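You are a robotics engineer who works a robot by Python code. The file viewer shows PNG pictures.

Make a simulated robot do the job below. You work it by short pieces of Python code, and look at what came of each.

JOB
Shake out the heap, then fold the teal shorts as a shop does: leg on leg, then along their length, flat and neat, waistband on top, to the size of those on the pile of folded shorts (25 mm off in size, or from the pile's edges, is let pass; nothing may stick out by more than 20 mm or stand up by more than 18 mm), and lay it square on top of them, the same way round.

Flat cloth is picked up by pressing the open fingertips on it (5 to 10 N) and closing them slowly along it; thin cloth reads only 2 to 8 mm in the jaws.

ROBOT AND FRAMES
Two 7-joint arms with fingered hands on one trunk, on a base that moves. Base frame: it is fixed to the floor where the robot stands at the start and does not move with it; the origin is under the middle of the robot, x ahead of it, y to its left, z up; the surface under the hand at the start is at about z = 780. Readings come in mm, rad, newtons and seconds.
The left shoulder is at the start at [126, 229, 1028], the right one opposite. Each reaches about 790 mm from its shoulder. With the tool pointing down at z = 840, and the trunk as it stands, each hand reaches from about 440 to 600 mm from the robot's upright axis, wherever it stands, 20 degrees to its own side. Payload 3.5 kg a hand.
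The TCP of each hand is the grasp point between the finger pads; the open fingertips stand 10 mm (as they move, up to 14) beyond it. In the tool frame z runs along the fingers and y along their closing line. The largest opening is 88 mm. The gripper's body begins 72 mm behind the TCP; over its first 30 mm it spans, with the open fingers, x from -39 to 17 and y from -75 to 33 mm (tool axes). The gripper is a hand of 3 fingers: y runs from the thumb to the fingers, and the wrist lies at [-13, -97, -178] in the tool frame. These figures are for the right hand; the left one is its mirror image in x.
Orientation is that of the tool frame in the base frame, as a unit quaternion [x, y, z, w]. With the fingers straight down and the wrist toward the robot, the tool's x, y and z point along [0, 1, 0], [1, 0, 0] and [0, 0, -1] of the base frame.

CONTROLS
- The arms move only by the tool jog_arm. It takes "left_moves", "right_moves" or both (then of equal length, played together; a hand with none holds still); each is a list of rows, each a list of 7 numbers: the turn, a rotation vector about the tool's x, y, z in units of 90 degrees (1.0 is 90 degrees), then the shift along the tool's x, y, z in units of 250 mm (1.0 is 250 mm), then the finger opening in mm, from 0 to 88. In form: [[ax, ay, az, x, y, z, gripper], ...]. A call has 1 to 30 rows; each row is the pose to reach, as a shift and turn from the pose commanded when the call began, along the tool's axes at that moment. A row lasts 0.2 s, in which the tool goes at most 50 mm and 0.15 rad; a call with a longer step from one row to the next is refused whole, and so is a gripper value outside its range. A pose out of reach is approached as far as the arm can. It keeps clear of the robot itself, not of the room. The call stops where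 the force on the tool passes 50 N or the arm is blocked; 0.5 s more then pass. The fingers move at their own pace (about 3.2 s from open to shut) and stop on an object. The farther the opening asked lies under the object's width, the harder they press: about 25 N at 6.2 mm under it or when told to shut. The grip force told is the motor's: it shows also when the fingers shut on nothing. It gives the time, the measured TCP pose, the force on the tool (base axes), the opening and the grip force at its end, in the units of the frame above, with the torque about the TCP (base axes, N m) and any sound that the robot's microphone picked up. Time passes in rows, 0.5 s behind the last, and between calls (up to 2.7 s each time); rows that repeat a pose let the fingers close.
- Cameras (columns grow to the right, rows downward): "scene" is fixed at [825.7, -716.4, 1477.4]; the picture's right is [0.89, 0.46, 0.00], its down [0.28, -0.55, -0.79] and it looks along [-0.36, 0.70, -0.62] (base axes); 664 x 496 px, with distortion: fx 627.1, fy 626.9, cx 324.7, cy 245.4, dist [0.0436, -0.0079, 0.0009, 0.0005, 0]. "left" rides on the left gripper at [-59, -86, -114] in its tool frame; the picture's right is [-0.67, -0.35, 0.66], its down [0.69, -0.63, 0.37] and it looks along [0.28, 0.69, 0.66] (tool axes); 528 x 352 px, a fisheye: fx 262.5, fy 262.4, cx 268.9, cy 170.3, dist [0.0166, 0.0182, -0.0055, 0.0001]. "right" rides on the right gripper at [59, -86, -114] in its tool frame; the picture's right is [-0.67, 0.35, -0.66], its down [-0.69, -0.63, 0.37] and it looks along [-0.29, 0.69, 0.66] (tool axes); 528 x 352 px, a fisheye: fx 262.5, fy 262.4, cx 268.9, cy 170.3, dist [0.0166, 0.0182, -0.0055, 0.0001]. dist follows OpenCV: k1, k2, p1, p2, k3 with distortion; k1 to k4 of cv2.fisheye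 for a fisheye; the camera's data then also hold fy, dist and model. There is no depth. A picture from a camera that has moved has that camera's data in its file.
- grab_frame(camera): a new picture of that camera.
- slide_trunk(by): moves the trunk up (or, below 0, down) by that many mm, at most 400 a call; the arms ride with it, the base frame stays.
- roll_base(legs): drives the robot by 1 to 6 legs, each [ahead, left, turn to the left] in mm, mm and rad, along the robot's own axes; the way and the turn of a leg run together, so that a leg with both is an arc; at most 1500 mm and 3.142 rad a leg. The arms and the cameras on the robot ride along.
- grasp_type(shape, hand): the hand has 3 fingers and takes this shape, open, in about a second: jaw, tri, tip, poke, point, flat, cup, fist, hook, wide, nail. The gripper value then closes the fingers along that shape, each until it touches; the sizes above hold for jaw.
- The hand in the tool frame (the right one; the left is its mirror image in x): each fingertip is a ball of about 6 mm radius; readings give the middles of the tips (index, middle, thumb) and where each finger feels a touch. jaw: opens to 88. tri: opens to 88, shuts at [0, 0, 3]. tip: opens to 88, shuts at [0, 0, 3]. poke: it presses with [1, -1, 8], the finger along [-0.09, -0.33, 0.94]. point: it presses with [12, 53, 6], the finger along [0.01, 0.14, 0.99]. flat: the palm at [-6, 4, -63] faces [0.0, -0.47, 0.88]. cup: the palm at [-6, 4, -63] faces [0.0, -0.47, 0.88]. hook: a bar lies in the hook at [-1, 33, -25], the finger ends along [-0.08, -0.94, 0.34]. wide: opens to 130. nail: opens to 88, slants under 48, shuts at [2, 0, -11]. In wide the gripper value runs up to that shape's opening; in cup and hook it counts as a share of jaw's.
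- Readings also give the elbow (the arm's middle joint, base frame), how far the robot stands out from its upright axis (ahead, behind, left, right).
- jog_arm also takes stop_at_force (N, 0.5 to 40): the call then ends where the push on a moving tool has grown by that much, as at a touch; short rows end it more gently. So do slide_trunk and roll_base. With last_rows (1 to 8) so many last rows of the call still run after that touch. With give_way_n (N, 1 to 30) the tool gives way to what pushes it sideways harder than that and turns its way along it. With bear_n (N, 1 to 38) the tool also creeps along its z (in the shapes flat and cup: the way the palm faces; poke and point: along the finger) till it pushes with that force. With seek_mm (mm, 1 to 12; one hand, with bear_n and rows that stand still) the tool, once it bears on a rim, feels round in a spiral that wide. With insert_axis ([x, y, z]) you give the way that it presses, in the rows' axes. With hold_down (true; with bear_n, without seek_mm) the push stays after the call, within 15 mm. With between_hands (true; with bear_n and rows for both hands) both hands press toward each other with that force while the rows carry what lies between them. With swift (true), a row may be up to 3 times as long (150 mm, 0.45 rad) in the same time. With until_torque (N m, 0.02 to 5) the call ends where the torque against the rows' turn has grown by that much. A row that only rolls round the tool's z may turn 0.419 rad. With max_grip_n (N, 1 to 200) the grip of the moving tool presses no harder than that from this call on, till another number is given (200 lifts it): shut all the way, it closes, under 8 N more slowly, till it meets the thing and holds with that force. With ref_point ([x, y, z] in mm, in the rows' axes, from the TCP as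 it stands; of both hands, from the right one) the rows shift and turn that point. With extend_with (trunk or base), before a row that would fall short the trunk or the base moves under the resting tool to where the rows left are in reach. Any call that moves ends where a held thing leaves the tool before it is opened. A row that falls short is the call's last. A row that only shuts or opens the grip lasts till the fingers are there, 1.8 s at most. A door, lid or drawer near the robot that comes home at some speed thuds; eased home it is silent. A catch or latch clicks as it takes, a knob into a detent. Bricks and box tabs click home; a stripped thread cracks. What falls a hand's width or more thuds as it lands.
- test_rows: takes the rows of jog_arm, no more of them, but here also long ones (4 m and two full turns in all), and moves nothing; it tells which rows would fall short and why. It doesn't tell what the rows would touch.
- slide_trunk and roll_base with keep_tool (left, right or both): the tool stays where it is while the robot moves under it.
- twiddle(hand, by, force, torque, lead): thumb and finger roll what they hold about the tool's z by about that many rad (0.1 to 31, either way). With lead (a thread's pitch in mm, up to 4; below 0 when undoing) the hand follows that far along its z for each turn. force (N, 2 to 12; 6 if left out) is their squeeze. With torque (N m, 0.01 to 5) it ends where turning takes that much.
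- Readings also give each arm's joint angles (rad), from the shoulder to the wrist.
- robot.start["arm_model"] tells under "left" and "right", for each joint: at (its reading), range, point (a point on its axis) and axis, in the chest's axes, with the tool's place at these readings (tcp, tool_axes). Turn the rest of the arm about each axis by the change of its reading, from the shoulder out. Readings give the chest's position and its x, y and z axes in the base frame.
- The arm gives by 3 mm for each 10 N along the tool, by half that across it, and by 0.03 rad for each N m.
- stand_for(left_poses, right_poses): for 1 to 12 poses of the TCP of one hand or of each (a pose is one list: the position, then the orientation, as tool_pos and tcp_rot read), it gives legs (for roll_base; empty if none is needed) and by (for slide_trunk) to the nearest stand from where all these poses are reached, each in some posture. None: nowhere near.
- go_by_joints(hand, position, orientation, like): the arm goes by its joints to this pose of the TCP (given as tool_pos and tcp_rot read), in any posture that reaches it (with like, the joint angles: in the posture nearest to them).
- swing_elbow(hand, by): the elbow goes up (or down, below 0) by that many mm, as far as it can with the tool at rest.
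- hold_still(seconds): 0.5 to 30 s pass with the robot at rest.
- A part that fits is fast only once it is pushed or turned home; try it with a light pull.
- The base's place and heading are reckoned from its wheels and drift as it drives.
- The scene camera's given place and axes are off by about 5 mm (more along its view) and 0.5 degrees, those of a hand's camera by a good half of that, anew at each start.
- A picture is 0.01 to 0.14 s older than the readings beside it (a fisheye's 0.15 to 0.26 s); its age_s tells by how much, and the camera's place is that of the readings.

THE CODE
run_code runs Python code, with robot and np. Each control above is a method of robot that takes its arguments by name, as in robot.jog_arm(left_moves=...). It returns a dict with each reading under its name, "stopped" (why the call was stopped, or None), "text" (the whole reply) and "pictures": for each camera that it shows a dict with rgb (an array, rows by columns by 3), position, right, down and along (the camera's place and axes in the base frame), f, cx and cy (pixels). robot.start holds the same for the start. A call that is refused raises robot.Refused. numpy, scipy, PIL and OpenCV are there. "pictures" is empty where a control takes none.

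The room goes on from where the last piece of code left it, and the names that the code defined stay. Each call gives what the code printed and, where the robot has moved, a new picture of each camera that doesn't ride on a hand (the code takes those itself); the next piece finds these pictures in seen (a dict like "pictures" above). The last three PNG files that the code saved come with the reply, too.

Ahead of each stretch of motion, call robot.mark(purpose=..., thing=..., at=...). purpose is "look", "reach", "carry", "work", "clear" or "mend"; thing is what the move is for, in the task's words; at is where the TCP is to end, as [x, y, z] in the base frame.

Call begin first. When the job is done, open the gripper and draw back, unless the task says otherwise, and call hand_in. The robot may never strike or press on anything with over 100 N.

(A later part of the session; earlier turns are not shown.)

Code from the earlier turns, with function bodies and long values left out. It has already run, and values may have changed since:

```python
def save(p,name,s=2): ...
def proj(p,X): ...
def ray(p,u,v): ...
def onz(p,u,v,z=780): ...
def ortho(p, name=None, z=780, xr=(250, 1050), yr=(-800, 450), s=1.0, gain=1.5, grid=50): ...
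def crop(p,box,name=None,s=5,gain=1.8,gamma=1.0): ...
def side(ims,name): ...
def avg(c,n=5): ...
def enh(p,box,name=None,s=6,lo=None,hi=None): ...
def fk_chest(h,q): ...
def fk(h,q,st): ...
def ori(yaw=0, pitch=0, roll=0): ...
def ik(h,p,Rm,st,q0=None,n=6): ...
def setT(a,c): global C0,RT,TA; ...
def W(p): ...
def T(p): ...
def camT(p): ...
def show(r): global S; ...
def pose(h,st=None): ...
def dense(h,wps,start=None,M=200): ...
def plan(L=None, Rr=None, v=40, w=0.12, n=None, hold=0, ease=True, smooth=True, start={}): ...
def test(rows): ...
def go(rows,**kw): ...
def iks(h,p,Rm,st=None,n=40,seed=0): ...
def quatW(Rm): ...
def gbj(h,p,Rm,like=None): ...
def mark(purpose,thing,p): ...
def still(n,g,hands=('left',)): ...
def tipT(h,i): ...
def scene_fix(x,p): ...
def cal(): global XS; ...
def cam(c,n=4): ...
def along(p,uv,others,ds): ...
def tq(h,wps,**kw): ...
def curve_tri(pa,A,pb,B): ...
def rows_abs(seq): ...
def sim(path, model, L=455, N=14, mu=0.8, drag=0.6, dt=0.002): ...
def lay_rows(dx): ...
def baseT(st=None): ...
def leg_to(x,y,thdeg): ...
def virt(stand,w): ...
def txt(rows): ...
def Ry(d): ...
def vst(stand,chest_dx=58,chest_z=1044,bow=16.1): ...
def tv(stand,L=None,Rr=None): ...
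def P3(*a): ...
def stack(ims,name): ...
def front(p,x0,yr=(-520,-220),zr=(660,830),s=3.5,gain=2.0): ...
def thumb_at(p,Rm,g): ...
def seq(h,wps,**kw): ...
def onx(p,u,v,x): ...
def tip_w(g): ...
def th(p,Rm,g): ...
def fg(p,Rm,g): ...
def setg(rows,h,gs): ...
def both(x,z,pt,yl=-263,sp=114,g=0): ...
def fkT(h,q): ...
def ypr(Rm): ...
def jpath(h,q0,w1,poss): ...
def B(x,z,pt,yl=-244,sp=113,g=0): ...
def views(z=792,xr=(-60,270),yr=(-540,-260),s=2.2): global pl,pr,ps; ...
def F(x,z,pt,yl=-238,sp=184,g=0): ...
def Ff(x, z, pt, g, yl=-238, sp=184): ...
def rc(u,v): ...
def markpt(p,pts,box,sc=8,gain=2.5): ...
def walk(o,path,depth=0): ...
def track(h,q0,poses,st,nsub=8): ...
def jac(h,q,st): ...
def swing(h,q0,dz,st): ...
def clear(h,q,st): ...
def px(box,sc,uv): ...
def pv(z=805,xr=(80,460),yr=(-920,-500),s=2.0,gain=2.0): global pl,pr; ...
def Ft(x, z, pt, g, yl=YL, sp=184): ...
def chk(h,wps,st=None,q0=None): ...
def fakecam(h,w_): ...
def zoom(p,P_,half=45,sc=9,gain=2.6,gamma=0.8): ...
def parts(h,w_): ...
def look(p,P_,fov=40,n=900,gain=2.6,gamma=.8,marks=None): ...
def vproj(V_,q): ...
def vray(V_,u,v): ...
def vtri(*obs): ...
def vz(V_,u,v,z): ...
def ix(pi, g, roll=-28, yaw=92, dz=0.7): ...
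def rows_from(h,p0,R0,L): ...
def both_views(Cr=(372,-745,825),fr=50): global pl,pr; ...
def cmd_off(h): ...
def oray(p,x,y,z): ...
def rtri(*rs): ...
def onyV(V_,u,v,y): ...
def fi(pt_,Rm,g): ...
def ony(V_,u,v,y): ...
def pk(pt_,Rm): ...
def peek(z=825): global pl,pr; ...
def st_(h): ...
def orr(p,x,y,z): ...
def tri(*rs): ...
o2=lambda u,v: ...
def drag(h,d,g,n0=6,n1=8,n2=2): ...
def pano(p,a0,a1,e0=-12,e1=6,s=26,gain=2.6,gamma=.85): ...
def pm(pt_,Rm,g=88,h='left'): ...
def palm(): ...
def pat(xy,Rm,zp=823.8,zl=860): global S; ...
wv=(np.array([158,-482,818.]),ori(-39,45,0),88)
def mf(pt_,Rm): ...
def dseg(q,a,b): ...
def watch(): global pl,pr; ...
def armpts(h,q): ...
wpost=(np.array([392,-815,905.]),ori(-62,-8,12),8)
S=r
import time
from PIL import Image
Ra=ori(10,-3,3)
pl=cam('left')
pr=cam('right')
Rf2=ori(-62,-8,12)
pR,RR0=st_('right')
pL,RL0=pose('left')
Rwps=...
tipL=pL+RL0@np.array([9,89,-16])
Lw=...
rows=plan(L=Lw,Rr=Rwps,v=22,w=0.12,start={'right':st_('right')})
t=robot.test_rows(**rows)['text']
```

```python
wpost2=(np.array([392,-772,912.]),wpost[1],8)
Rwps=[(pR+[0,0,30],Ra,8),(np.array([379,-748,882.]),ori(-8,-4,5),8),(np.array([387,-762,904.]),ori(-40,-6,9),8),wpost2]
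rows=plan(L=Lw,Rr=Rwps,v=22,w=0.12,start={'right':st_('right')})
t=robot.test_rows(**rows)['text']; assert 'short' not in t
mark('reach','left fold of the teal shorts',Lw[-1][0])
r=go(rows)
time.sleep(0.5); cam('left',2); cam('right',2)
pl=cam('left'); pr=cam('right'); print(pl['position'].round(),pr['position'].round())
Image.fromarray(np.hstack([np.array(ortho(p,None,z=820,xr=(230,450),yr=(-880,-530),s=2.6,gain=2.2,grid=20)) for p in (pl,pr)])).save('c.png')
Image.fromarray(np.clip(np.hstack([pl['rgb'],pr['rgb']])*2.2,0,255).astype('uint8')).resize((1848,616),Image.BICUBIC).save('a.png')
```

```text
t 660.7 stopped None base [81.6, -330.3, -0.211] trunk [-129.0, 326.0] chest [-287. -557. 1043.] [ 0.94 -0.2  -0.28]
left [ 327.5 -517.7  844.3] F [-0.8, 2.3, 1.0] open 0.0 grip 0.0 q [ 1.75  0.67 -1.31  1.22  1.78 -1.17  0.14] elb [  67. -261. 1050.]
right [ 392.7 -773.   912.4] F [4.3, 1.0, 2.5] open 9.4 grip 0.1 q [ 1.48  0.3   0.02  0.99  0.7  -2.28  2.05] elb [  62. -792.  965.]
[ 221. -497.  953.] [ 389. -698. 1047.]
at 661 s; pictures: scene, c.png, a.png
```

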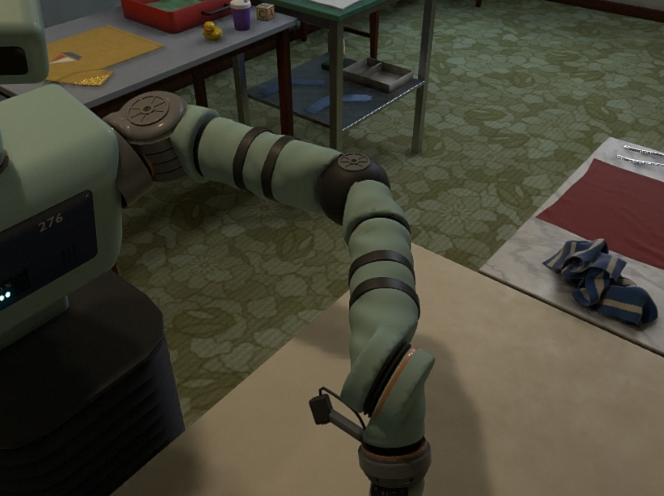

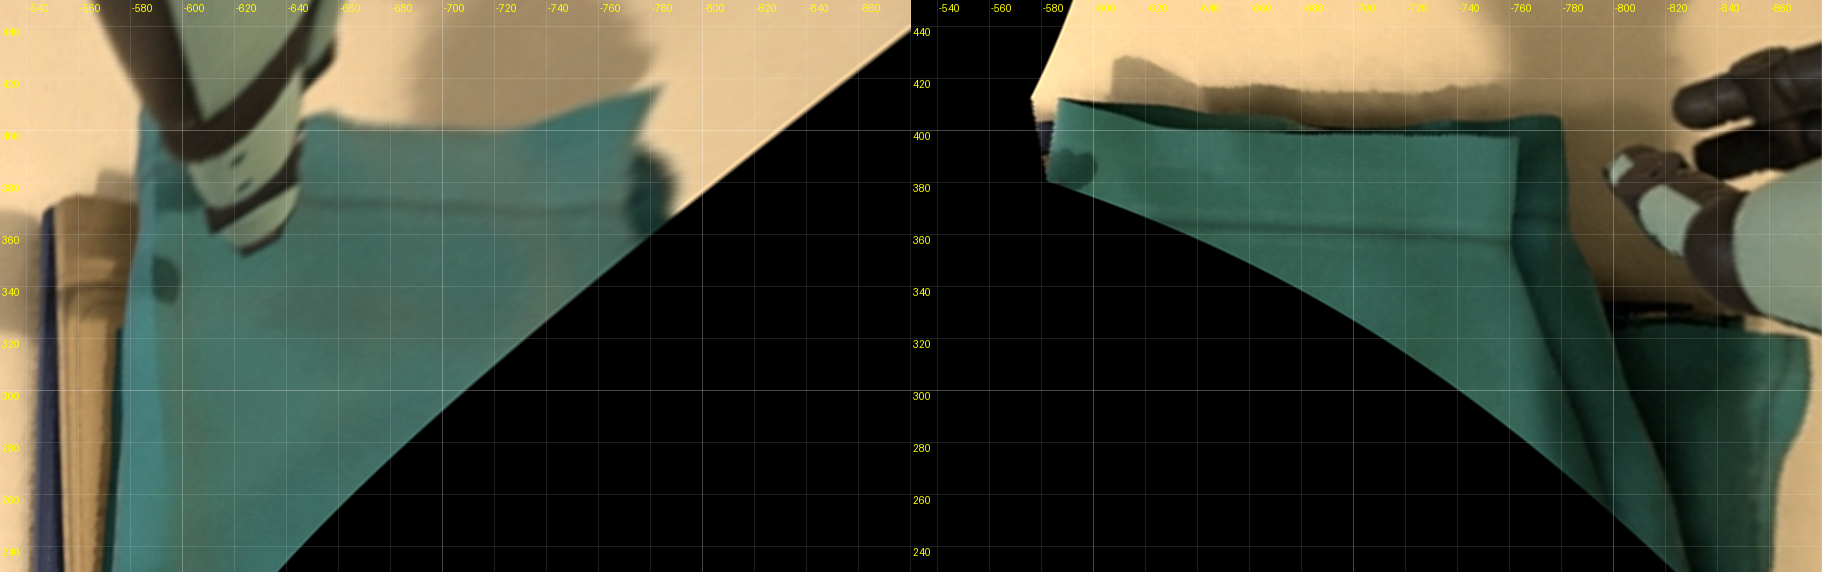

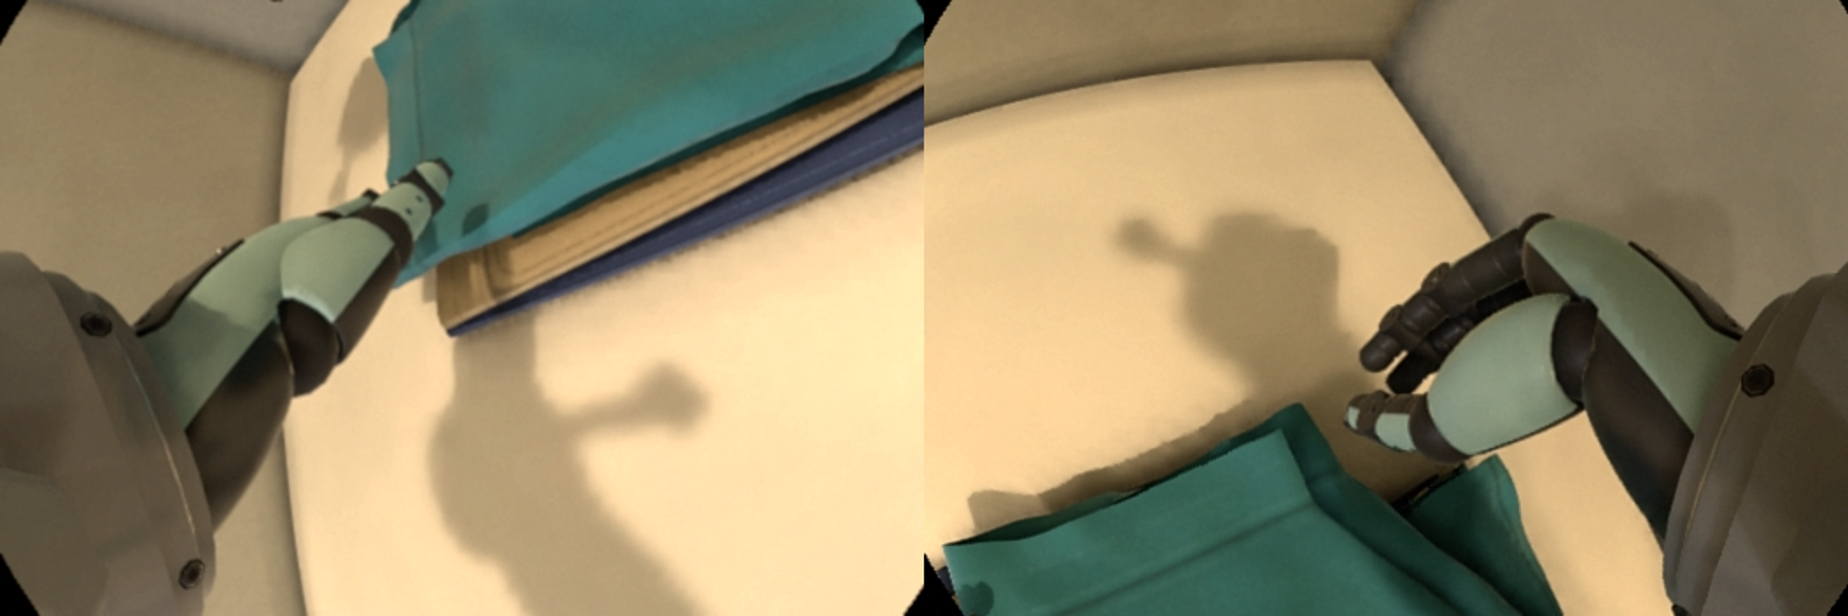

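```python
K40=(pl,pr); Fl1=np.array(S['left_ft_force'])
def tipL_():
    p,Rm=pose('left'); return (p+Rm@np.array(S['left_fingertips'][1])).round(1),(p+Rm@np.array(S['left_fingertips'][0])).round(1)
mark('work','left fold of the teal shorts (press flat)',mf((376,-592,819),Rf2)[0])
rows=plan(L=[mf((376,-592.5,835),Rf2),mf((376,-592,819),Rf2)],v=8,hold=2,start={'left':st_('left')})
r=go(rows); print(tipL_(),np.array(r['left_mean force'])-Fl1)
time.sleep(0.5); cam('left',2); cam('right',2)
pl=cam('left'); pr=cam('right')
Image.fromarray(np.hstack([np.array(ortho(p,None,z=820,xr=(230,450),yr=(-880,-530),s=2.6,gain=2.2,grid=20)) for p in (pl,pr)])).save('c.png')
I,V2=look(pl,(360,-590,820),fov=45,n=800); I.save('b.png')
```

```text
t 662.4 stopped None base [81.6, -330.3, -0.211] trunk [-129.0, 326.0] chest [-287. -557. 1043.] [ 0.94 -0.2  -0.28]
left [ 327.6 -515.2  815.2] F [0.3, 2.7, 4.6] open 80.6 grip 0.1 q [ 1.69  0.66 -1.31  1.22  1.73 -1.1   0.1 ] elb [  65. -257. 1031.]
right [ 392.3 -772.9  912.3] F [4.1, 1.7, 0.7] open 9.4 grip 0.0 q [ 1.48  0.3   0.01  0.99  0.7  -2.28  2.04] elb [  62. -792.  965.]
(array([ 377.5, -592.1,  823.7]), array([ 355.9, -594.9,  823.3])) [0.77 0.29 3.44]
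at 662 s; pictures: scene, c.png, b.png
```

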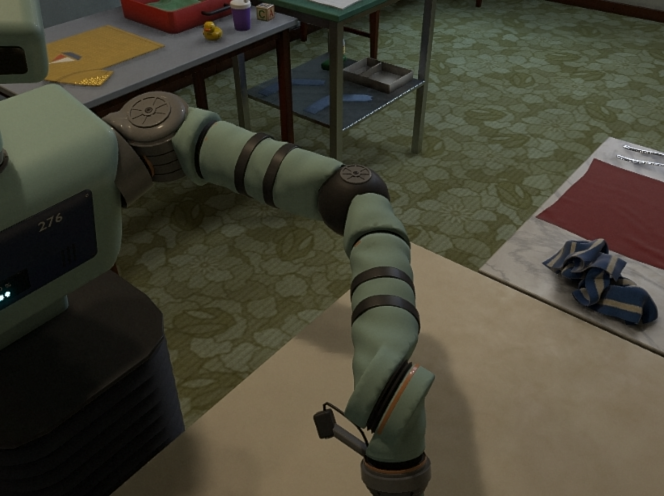

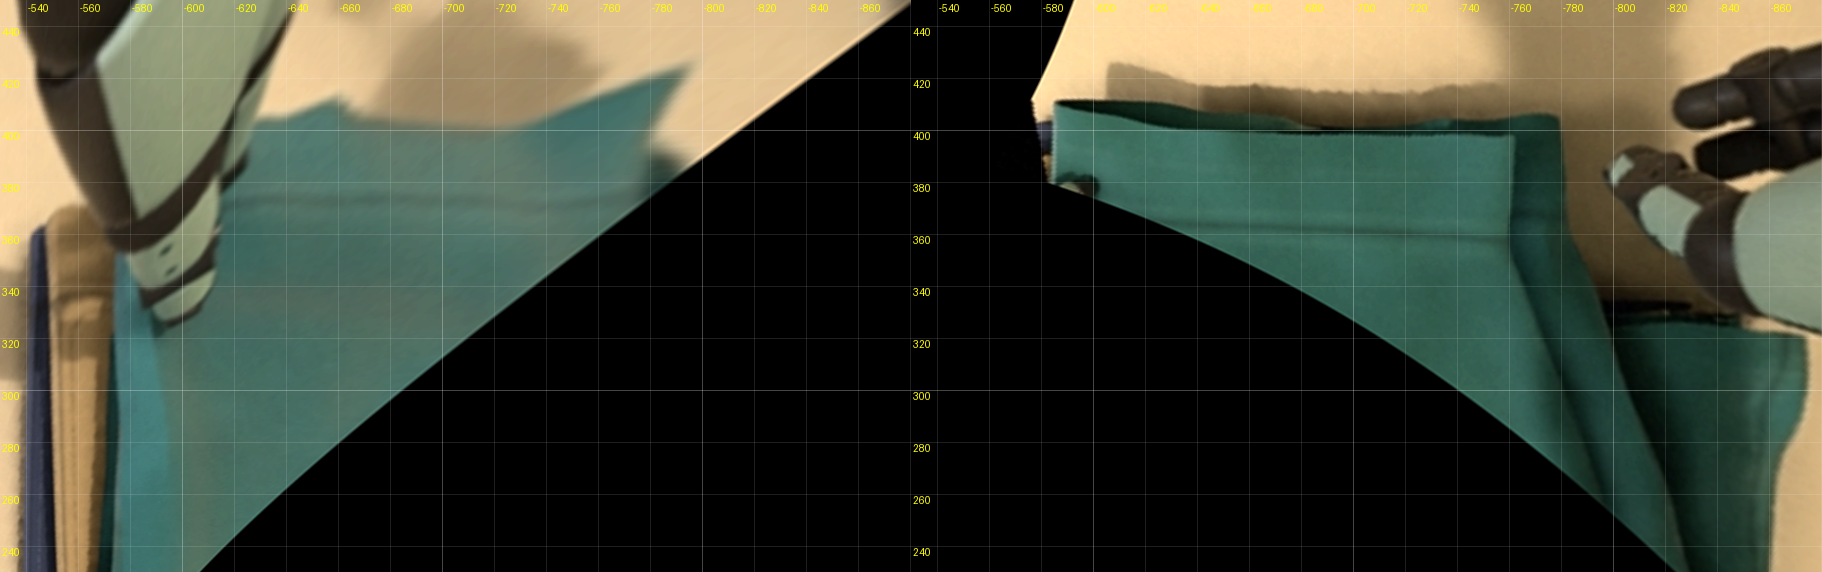

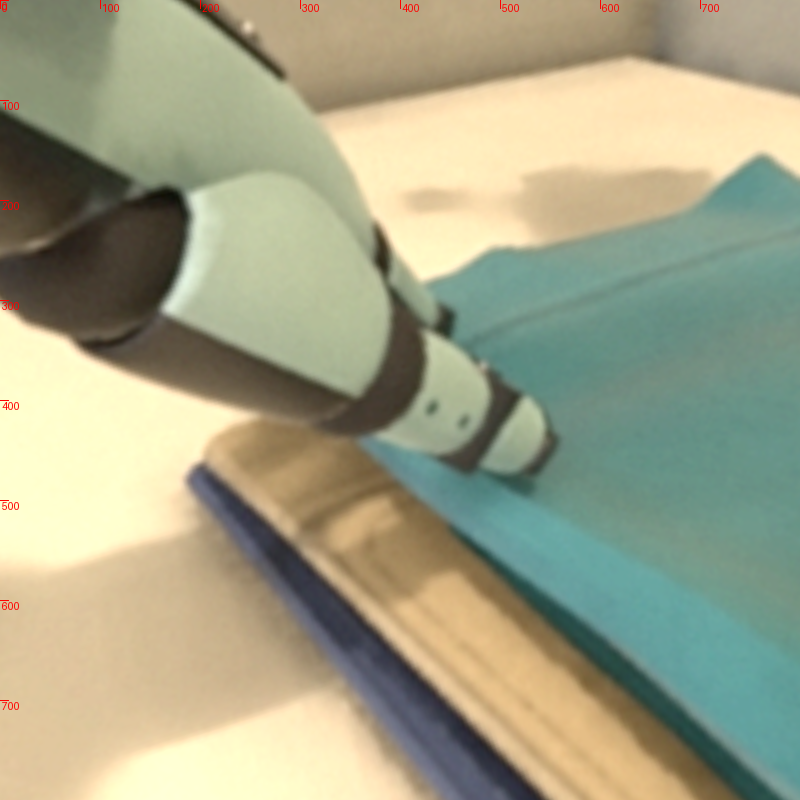

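```python
mark('work','waist of the teal shorts (square it on the pile)',mf((372,-582,815),Rf2)[0])
rows=plan(L=[mf((376,-592,815),Rf2),mf((372,-581,815),Rf2)],v=2.0,hold=0,smooth=False,start={'left':st_('left')})
r=go(rows); print(tipL_(),np.array(r['left_ft_force'])-Fl1)
time.sleep(0.5); cam('left',2); cam('right',2)
pl=cam('left'); pr=cam('right')
Image.fromarray(np.hstack([np.array(ortho(p,None,z=820,xr=(230,450),yr=(-880,-530),s=2.6,gain=2.2,grid=20)) for p in (pl,pr)])).save('c.png')
I,V2=look(pl,(360,-590,820),fov=45,n=800); I.save('b.png')
```

```text
t 664.9 stopped None base [81.6, -330.3, -0.211] trunk [-129.0, 326.0] chest [-288. -557. 1043.] [ 0.94 -0.2  -0.28]
left [ 322.5 -505.8  814. ] F [0.1, -0.1, 8.1] open 0.0 grip 0.1 q [ 1.67  0.7  -1.31  1.26  1.71 -1.09  0.12] elb [  62. -245. 1030.]
right [ 392.1 -773.1  912.6] F [2.6, 2.5, 1.5] open 9.4 grip 0.0 q [ 1.48  0.3   0.01  0.99  0.7  -2.28  2.04] elb [  62. -792.  965.]
(array([ 372.6, -580.7,  821. ]), array([ 351.1, -583.5,  821.6])) [ 0.9 -2.4  7.1]
at 665 s; pictures: scene, c.png, b.png
```

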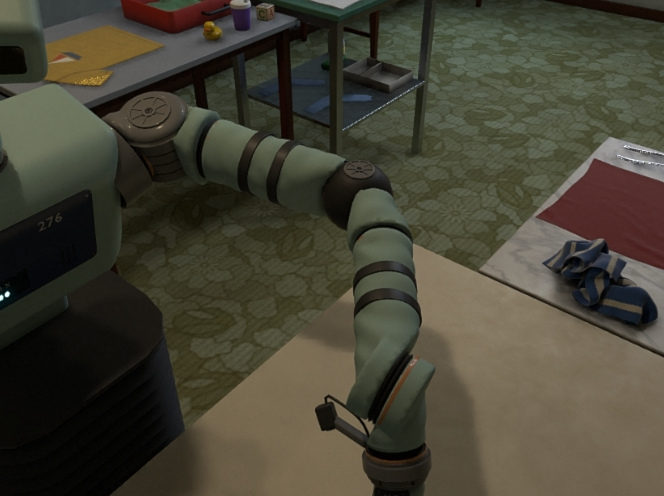

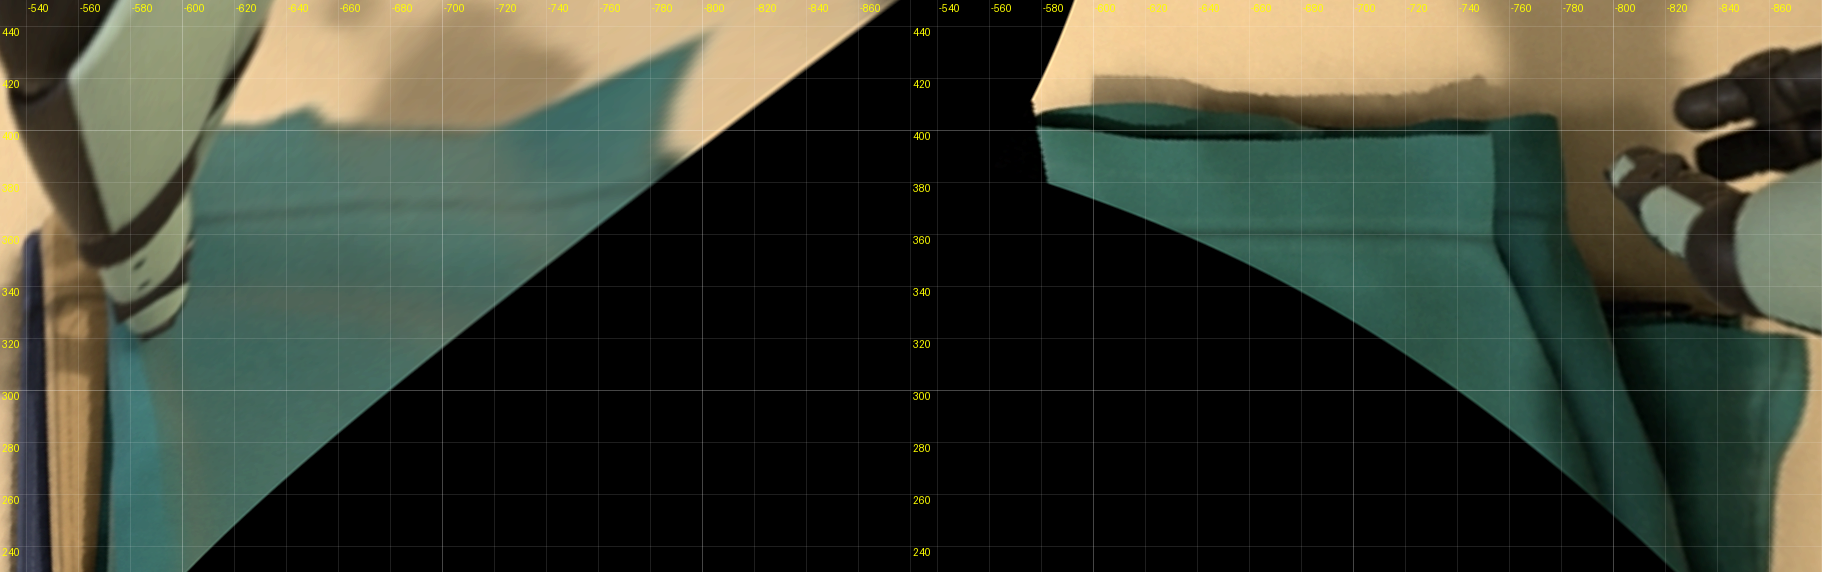

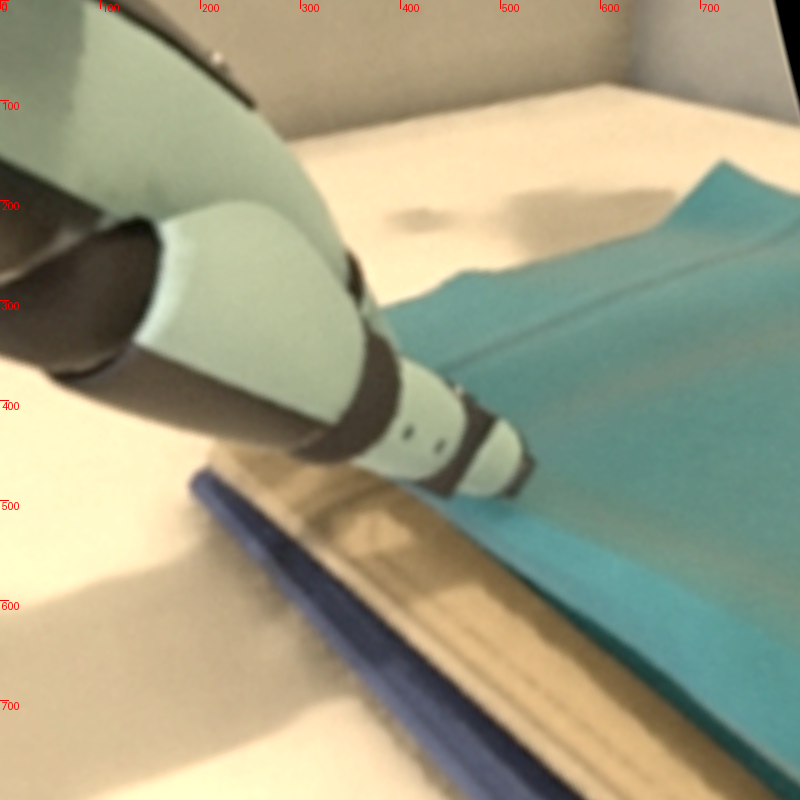

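```python
K41=(pl,pr)
mark('work','waist of the teal shorts (square it on the pile)',mf((370,-574,813.5),Rf2)[0])
rows=plan(L=[mf((370,-574,813.5),Rf2)],v=2.0,hold=0,smooth=False,start={'left':st_('left')})
r=go(rows); print(tipL_(),np.array(r['left_ft_force'])-Fl1)
time.sleep(0.5); cam('left',2); cam('right',2)
pl=cam('left'); pr=cam('right')
Image.fromarray(np.hstack([np.array(ortho(p,None,z=820,xr=(230,450),yr=(-880,-530),s=2.6,gain=2.2,grid=20)) for p in (pl,pr)])).save('c.png')
I,V2=look(pl,(360,-590,820),fov=45,n=800); I.save('b.png')
```

```text
t 666.7 stopped None base [81.6, -330.4, -0.211] trunk [-129.0, 326.0] chest [-287. -557. 1043.] [ 0.94 -0.2  -0.28]
left [ 320.9 -498.9  813.9] F [-1.2, -1.1, 7.0] open 80.6 grip 0.1 q [ 1.68  0.71 -1.31  1.27  1.73 -1.12  0.12] elb [  61. -243. 1032.]
right [ 392.2 -773.3  912.5] F [3.9, 1.1, 1.8] open 9.4 grip 0.1 q [ 1.48  0.3   0.01  0.99  0.7  -2.28  2.04] elb [  62. -792.  965.]
(array([ 371. , -575.8,  819.2]), array([ 349.5, -577.4,  820.5])) [-0.4 -3.4  6. ]
at 667 s; pictures: scene, c.png, b.png
```

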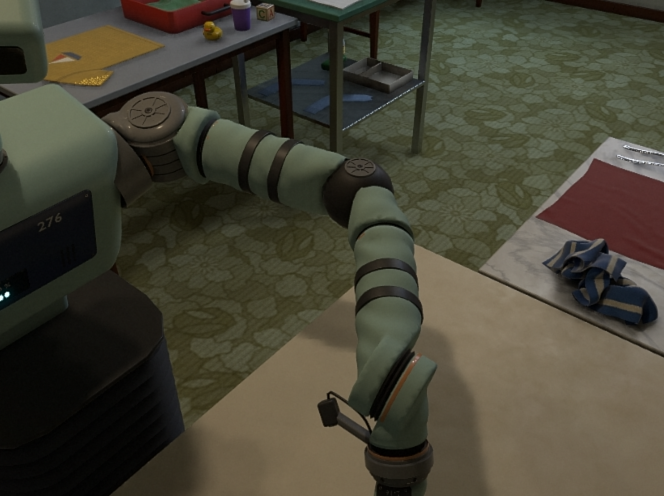

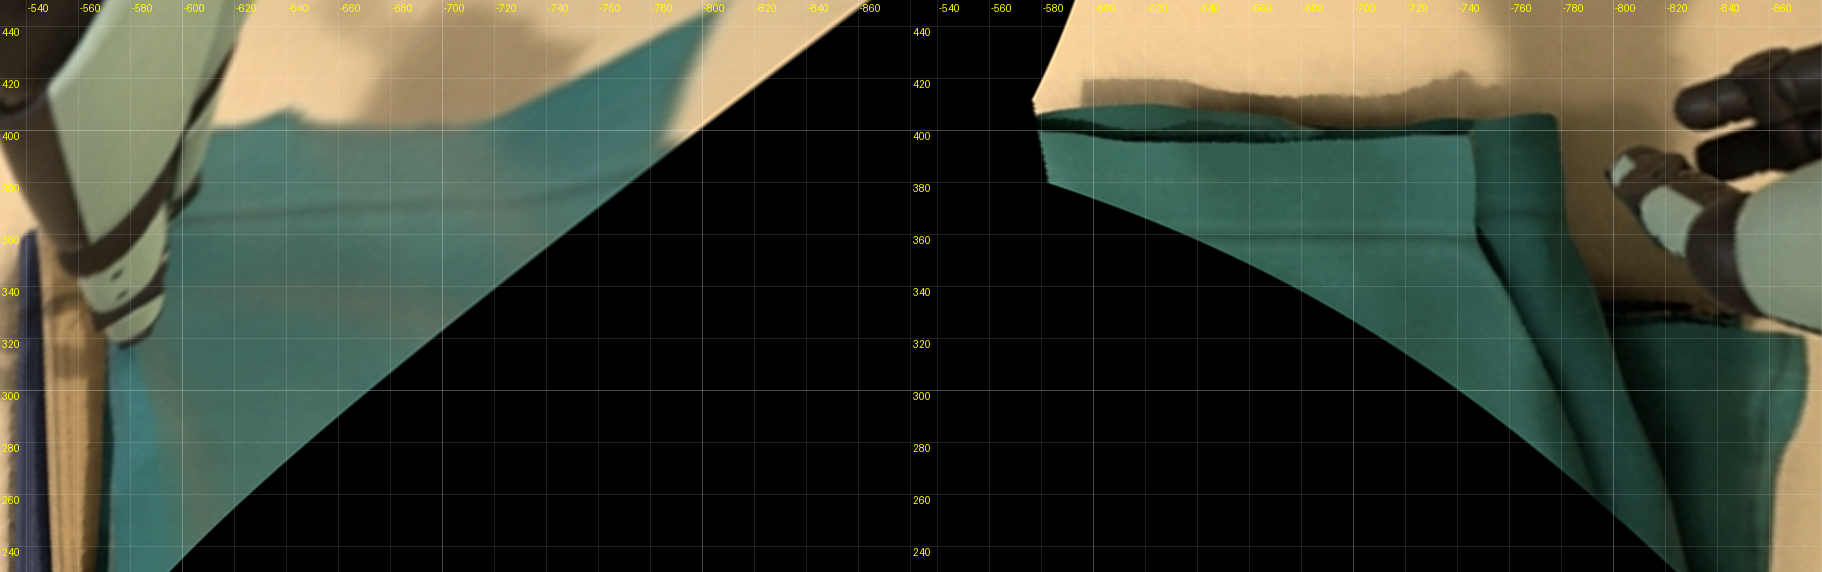

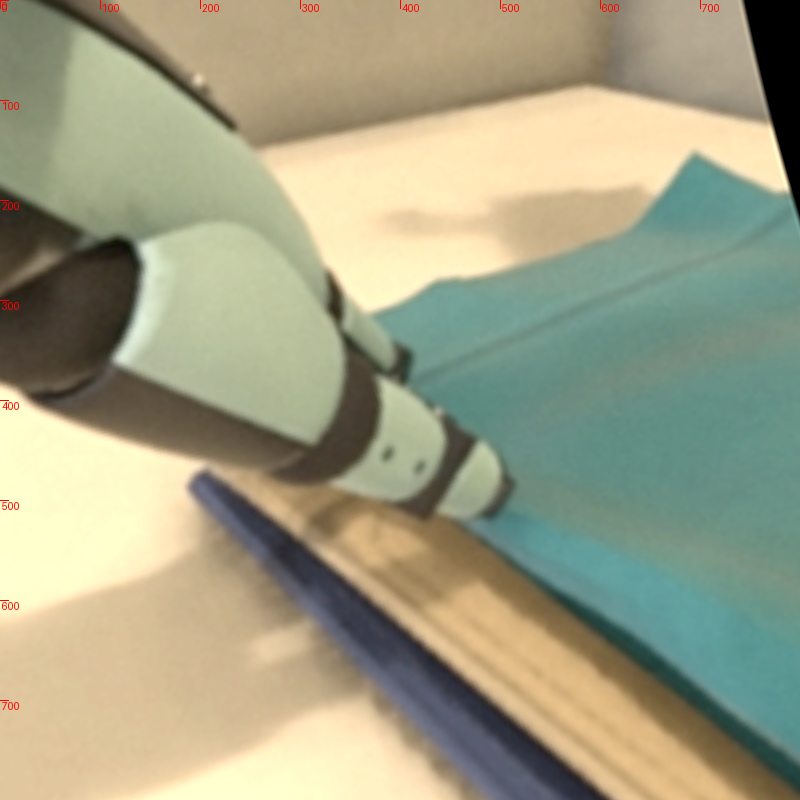

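```python
K42=(pl,pr)
mark('work','waist of the teal shorts (square it on the pile)',mf((367,-564,811.5),Rf2)[0])
rows=plan(L=[mf((369.5,-572.5,812),Rf2),mf((367,-564,811.5),Rf2)],v=2.0,hold=0,smooth=False,start={'left':st_('left')})
r=go(rows); print(tipL_(),np.array(r['left_ft_force'])-Fl1)
time.sleep(0.5); cam('left',2); cam('right',2)
pl=cam('left'); pr=cam('right')
Image.fromarray(np.hstack([np.array(ortho(p,None,z=820,xr=(230,450),yr=(-880,-530),s=2.6,gain=2.2,grid=20)) for p in (pl,pr)])).save('c.png')
I,V2=look(pl,(360,-590,820),fov=45,n=800); I.save('b.png')
```

```text
t 668.5 stopped None base [81.6, -330.4, -0.211] trunk [-129.0, 326.0] chest [-288. -558. 1044.] [ 0.94 -0.2  -0.28]
left [ 317.2 -491.   812.1] F [1.2, -4.3, 9.0] open 0.0 grip 0.0 q [ 1.66  0.74 -1.3   1.31  1.72 -1.1   0.12] elb [  59. -232. 1030.]
right [ 392.  -773.6  912.7] F [2.5, 1.4, 1.6] open 9.4 grip 0.0 q [ 1.48  0.3   0.01  0.98  0.7  -2.28  2.04] elb [  62. -792.  965.]
(array([ 366.3, -568.4,  819.5]), array([ 345. , -569.6,  818.6])) [ 2.  -6.6  8. ]
at 669 s; pictures: scene, c.png, b.png
```

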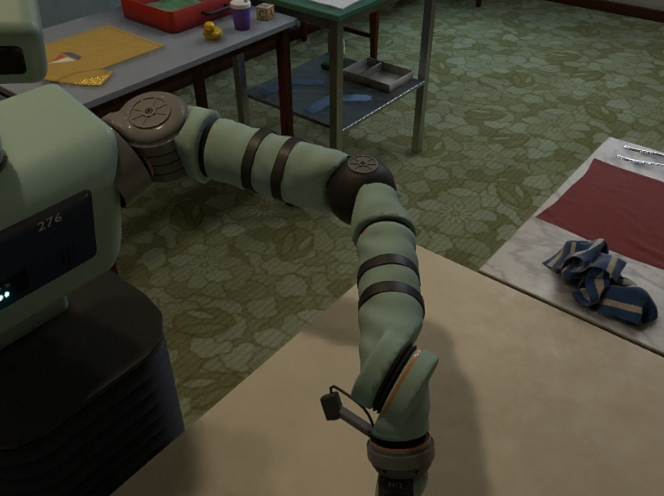

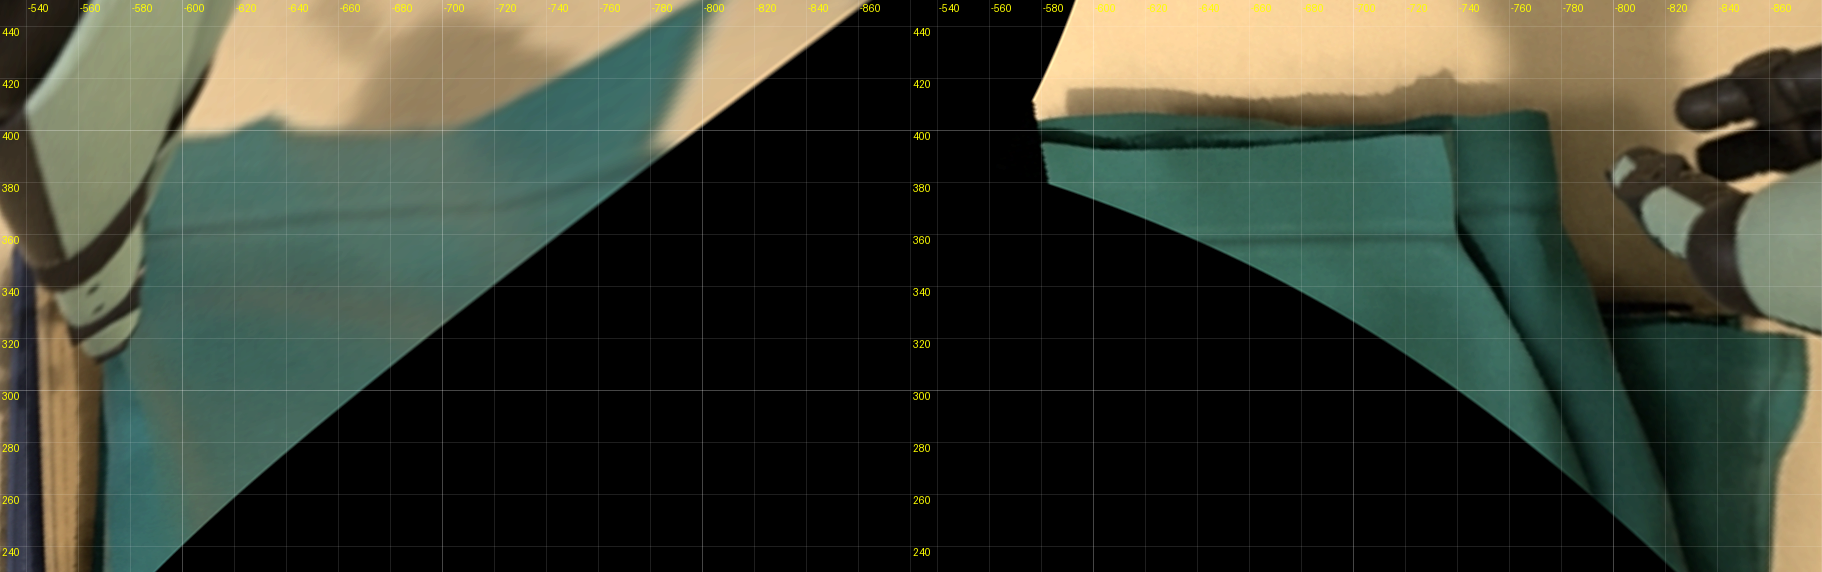

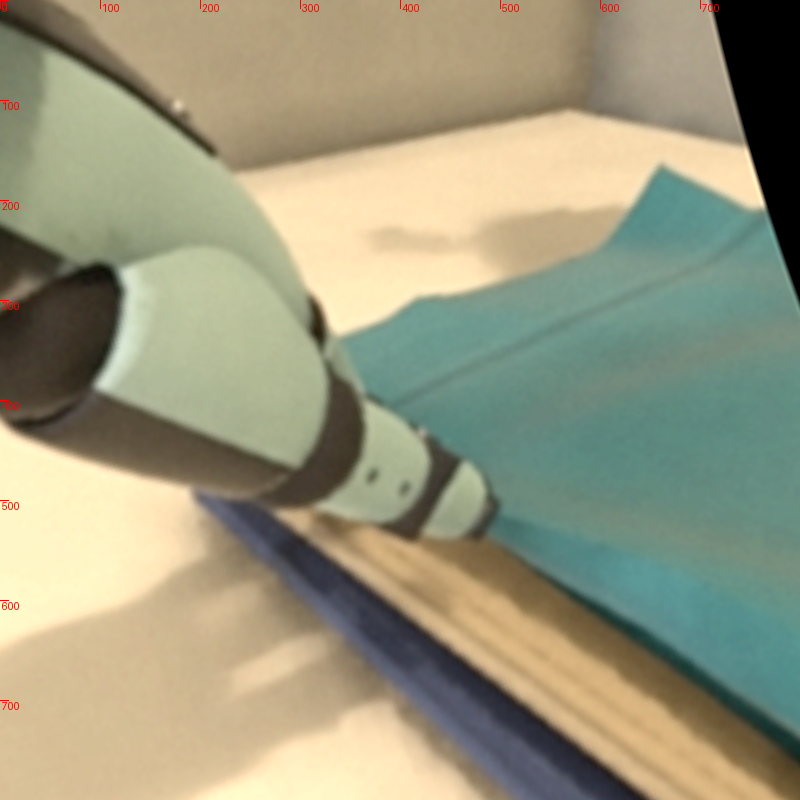

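```python
K43=(pl,pr)
mark('work','waist of the teal shorts (square it on the pile)',mf((362,-555,811.5),Rf2)[0])
rows=plan(L=[mf((362,-555,811.5),Rf2)],v=2.0,hold=0,smooth=False,start={'left':st_('left')})
r=go(rows); print(tipL_(),np.array(r['left_ft_force'])-Fl1)
time.sleep(0.5); cam('left',2); cam('right',2)
pl=cam('left'); pr=cam('right')
Image.fromarray(np.hstack([np.array(ortho(p,None,z=820,xr=(230,450),yr=(-880,-530),s=2.6,gain=2.2,grid=20)) for p in (pl,pr)])).save('c.png')
I,V2=look(pl,(360,-590,820),fov=45,n=800); I.save('b.png')
```

```text
t 670.6 stopped None base [81.6, -330.3, -0.211] trunk [-129.0, 326.0] chest [-287. -557. 1043.] [ 0.94 -0.2  -0.28]
left [ 311.6 -477.5  808.8] F [-0.7, 0.8, 0.9] open 80.6 grip 0.0 q [ 1.67  0.78 -1.34  1.35  1.73 -1.11  0.13] elb [  56. -223. 1036.]
right [ 392.7 -773.   912.7] F [2.7, 1.2, 1.2] open 9.4 grip 0.0 q [ 1.48  0.3   0.02  0.99  0.7  -2.28  2.04] elb [  62. -792.  965.]
(array([ 361.2, -553.9,  811.2]), array([ 340.1, -556.7,  814.2])) [ 0.1 -1.5 -0.1]
at 671 s; pictures: scene, c.png, b.png
```

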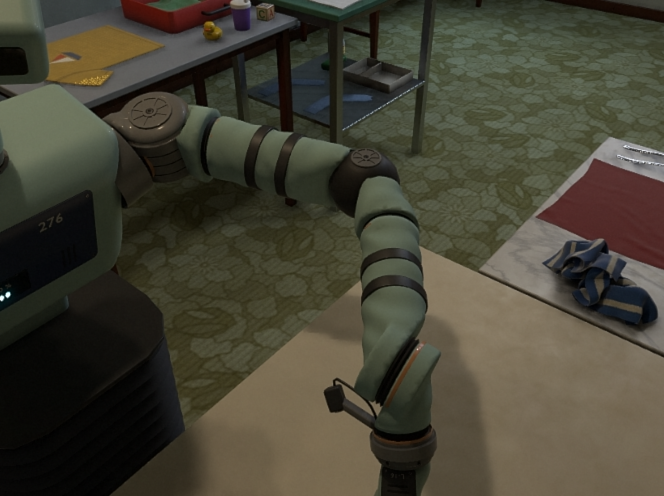

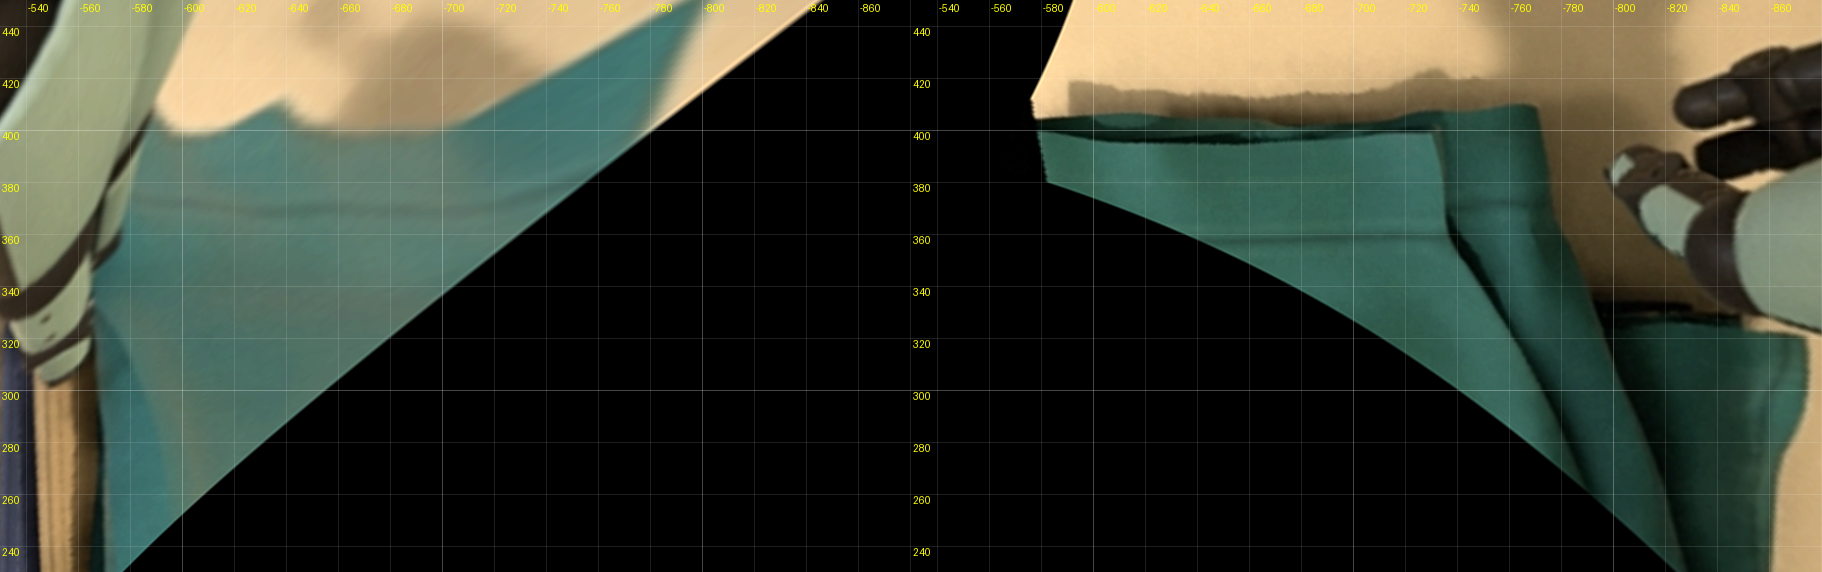

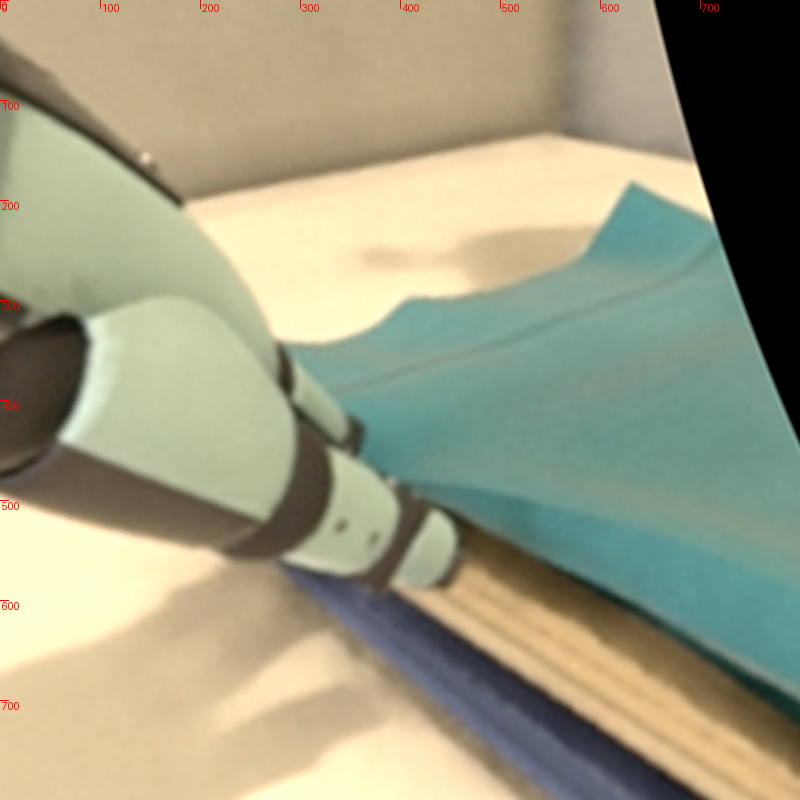

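```python
K44=(pl,pr)
pL,RL0=pose('left')
Lw=[(pL+[-8,10,16],ori(-61,-5,11),88),(np.array([262,-466,838.]),ori(-54,10,8),88),(np.array([200,-472,834.]),ori(-45,30,3),88),(np.array(wv[0],float),wv[1],88)]
Rwps=[(np.array([389,-762,908.]),ori(-52,-7,11),8),(np.array([380,-730,890.]),ori(-18,-5,6),8),(np.array([374,-709,864.]),Ra,8),(np.array([374,-709,850.]),Ra,8)]
rows=plan(L=Lw,Rr=Rwps,v=24,w=0.12)
t=robot.test_rows(**rows)['text']; print(len(rows['left_moves']),t[:60]); assert 'short' not in t
chk('left',Lw); chk('right',Rwps)
mark('reach','upper half of the teal shorts waistband',Rwps[-1][0])
r=go(rows)
time.sleep(0.5); cam('left',2); cam('right',2)
pl=cam('left'); pr=cam('right'); print(pl['position'].round(),pr['position'].round())
pano(pl,-10,-78).save('a.png')
ortho(pr,'c.png',z=825,xr=(230,450),yr=(-830,-530),s=3,gain=2.2,grid=20)
```

```text
15 every row is in reach
left fingertips at the last pose, as n
left j4 [1.43, 1.78, 2.15, 2.26] table [177.0, 164.0, 107.0, 35.0]  err 0 q [ 0.56  0.91 -0.67  2.26  0.07 -0.61  1.1 ]
right j4 [1.04, 1.14, 1.16, 1.16] table [108.0, 91.0, 78.0, 71.0] ('wall', [167.0, 148.0, 134.0, 133.0]) err 0 q [ 1.29  0.41 -0.18  1.16  1.05 -1.78  0.78]
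t 674.8 stopped None base [81.6, -330.3, -0.211] trunk [-129.0, 326.0] chest [-288. -556. 1043.] [ 0.94 -0.2  -0.28]
left [ 157.7 -483.5  817.4] F [0.0, -0.5, 1.2] open 80.6 grip 0.0 q [ 0.54  0.88 -0.65  2.27  0.09 -0.62  1.06] elb [-140. -110.  838.]
right [ 373.1 -707.9  849.2] F [5.5, -0.6, 3.3] open 9.4 grip 0.1 q [ 1.29  0.4  -0.18  1.18  1.04 -1.8   0.79] elb [  41. -834.  915.]
[  10. -441.  836.] [ 286. -670.  971.]
at 675 s; pictures: scene, a.png, c.png
```

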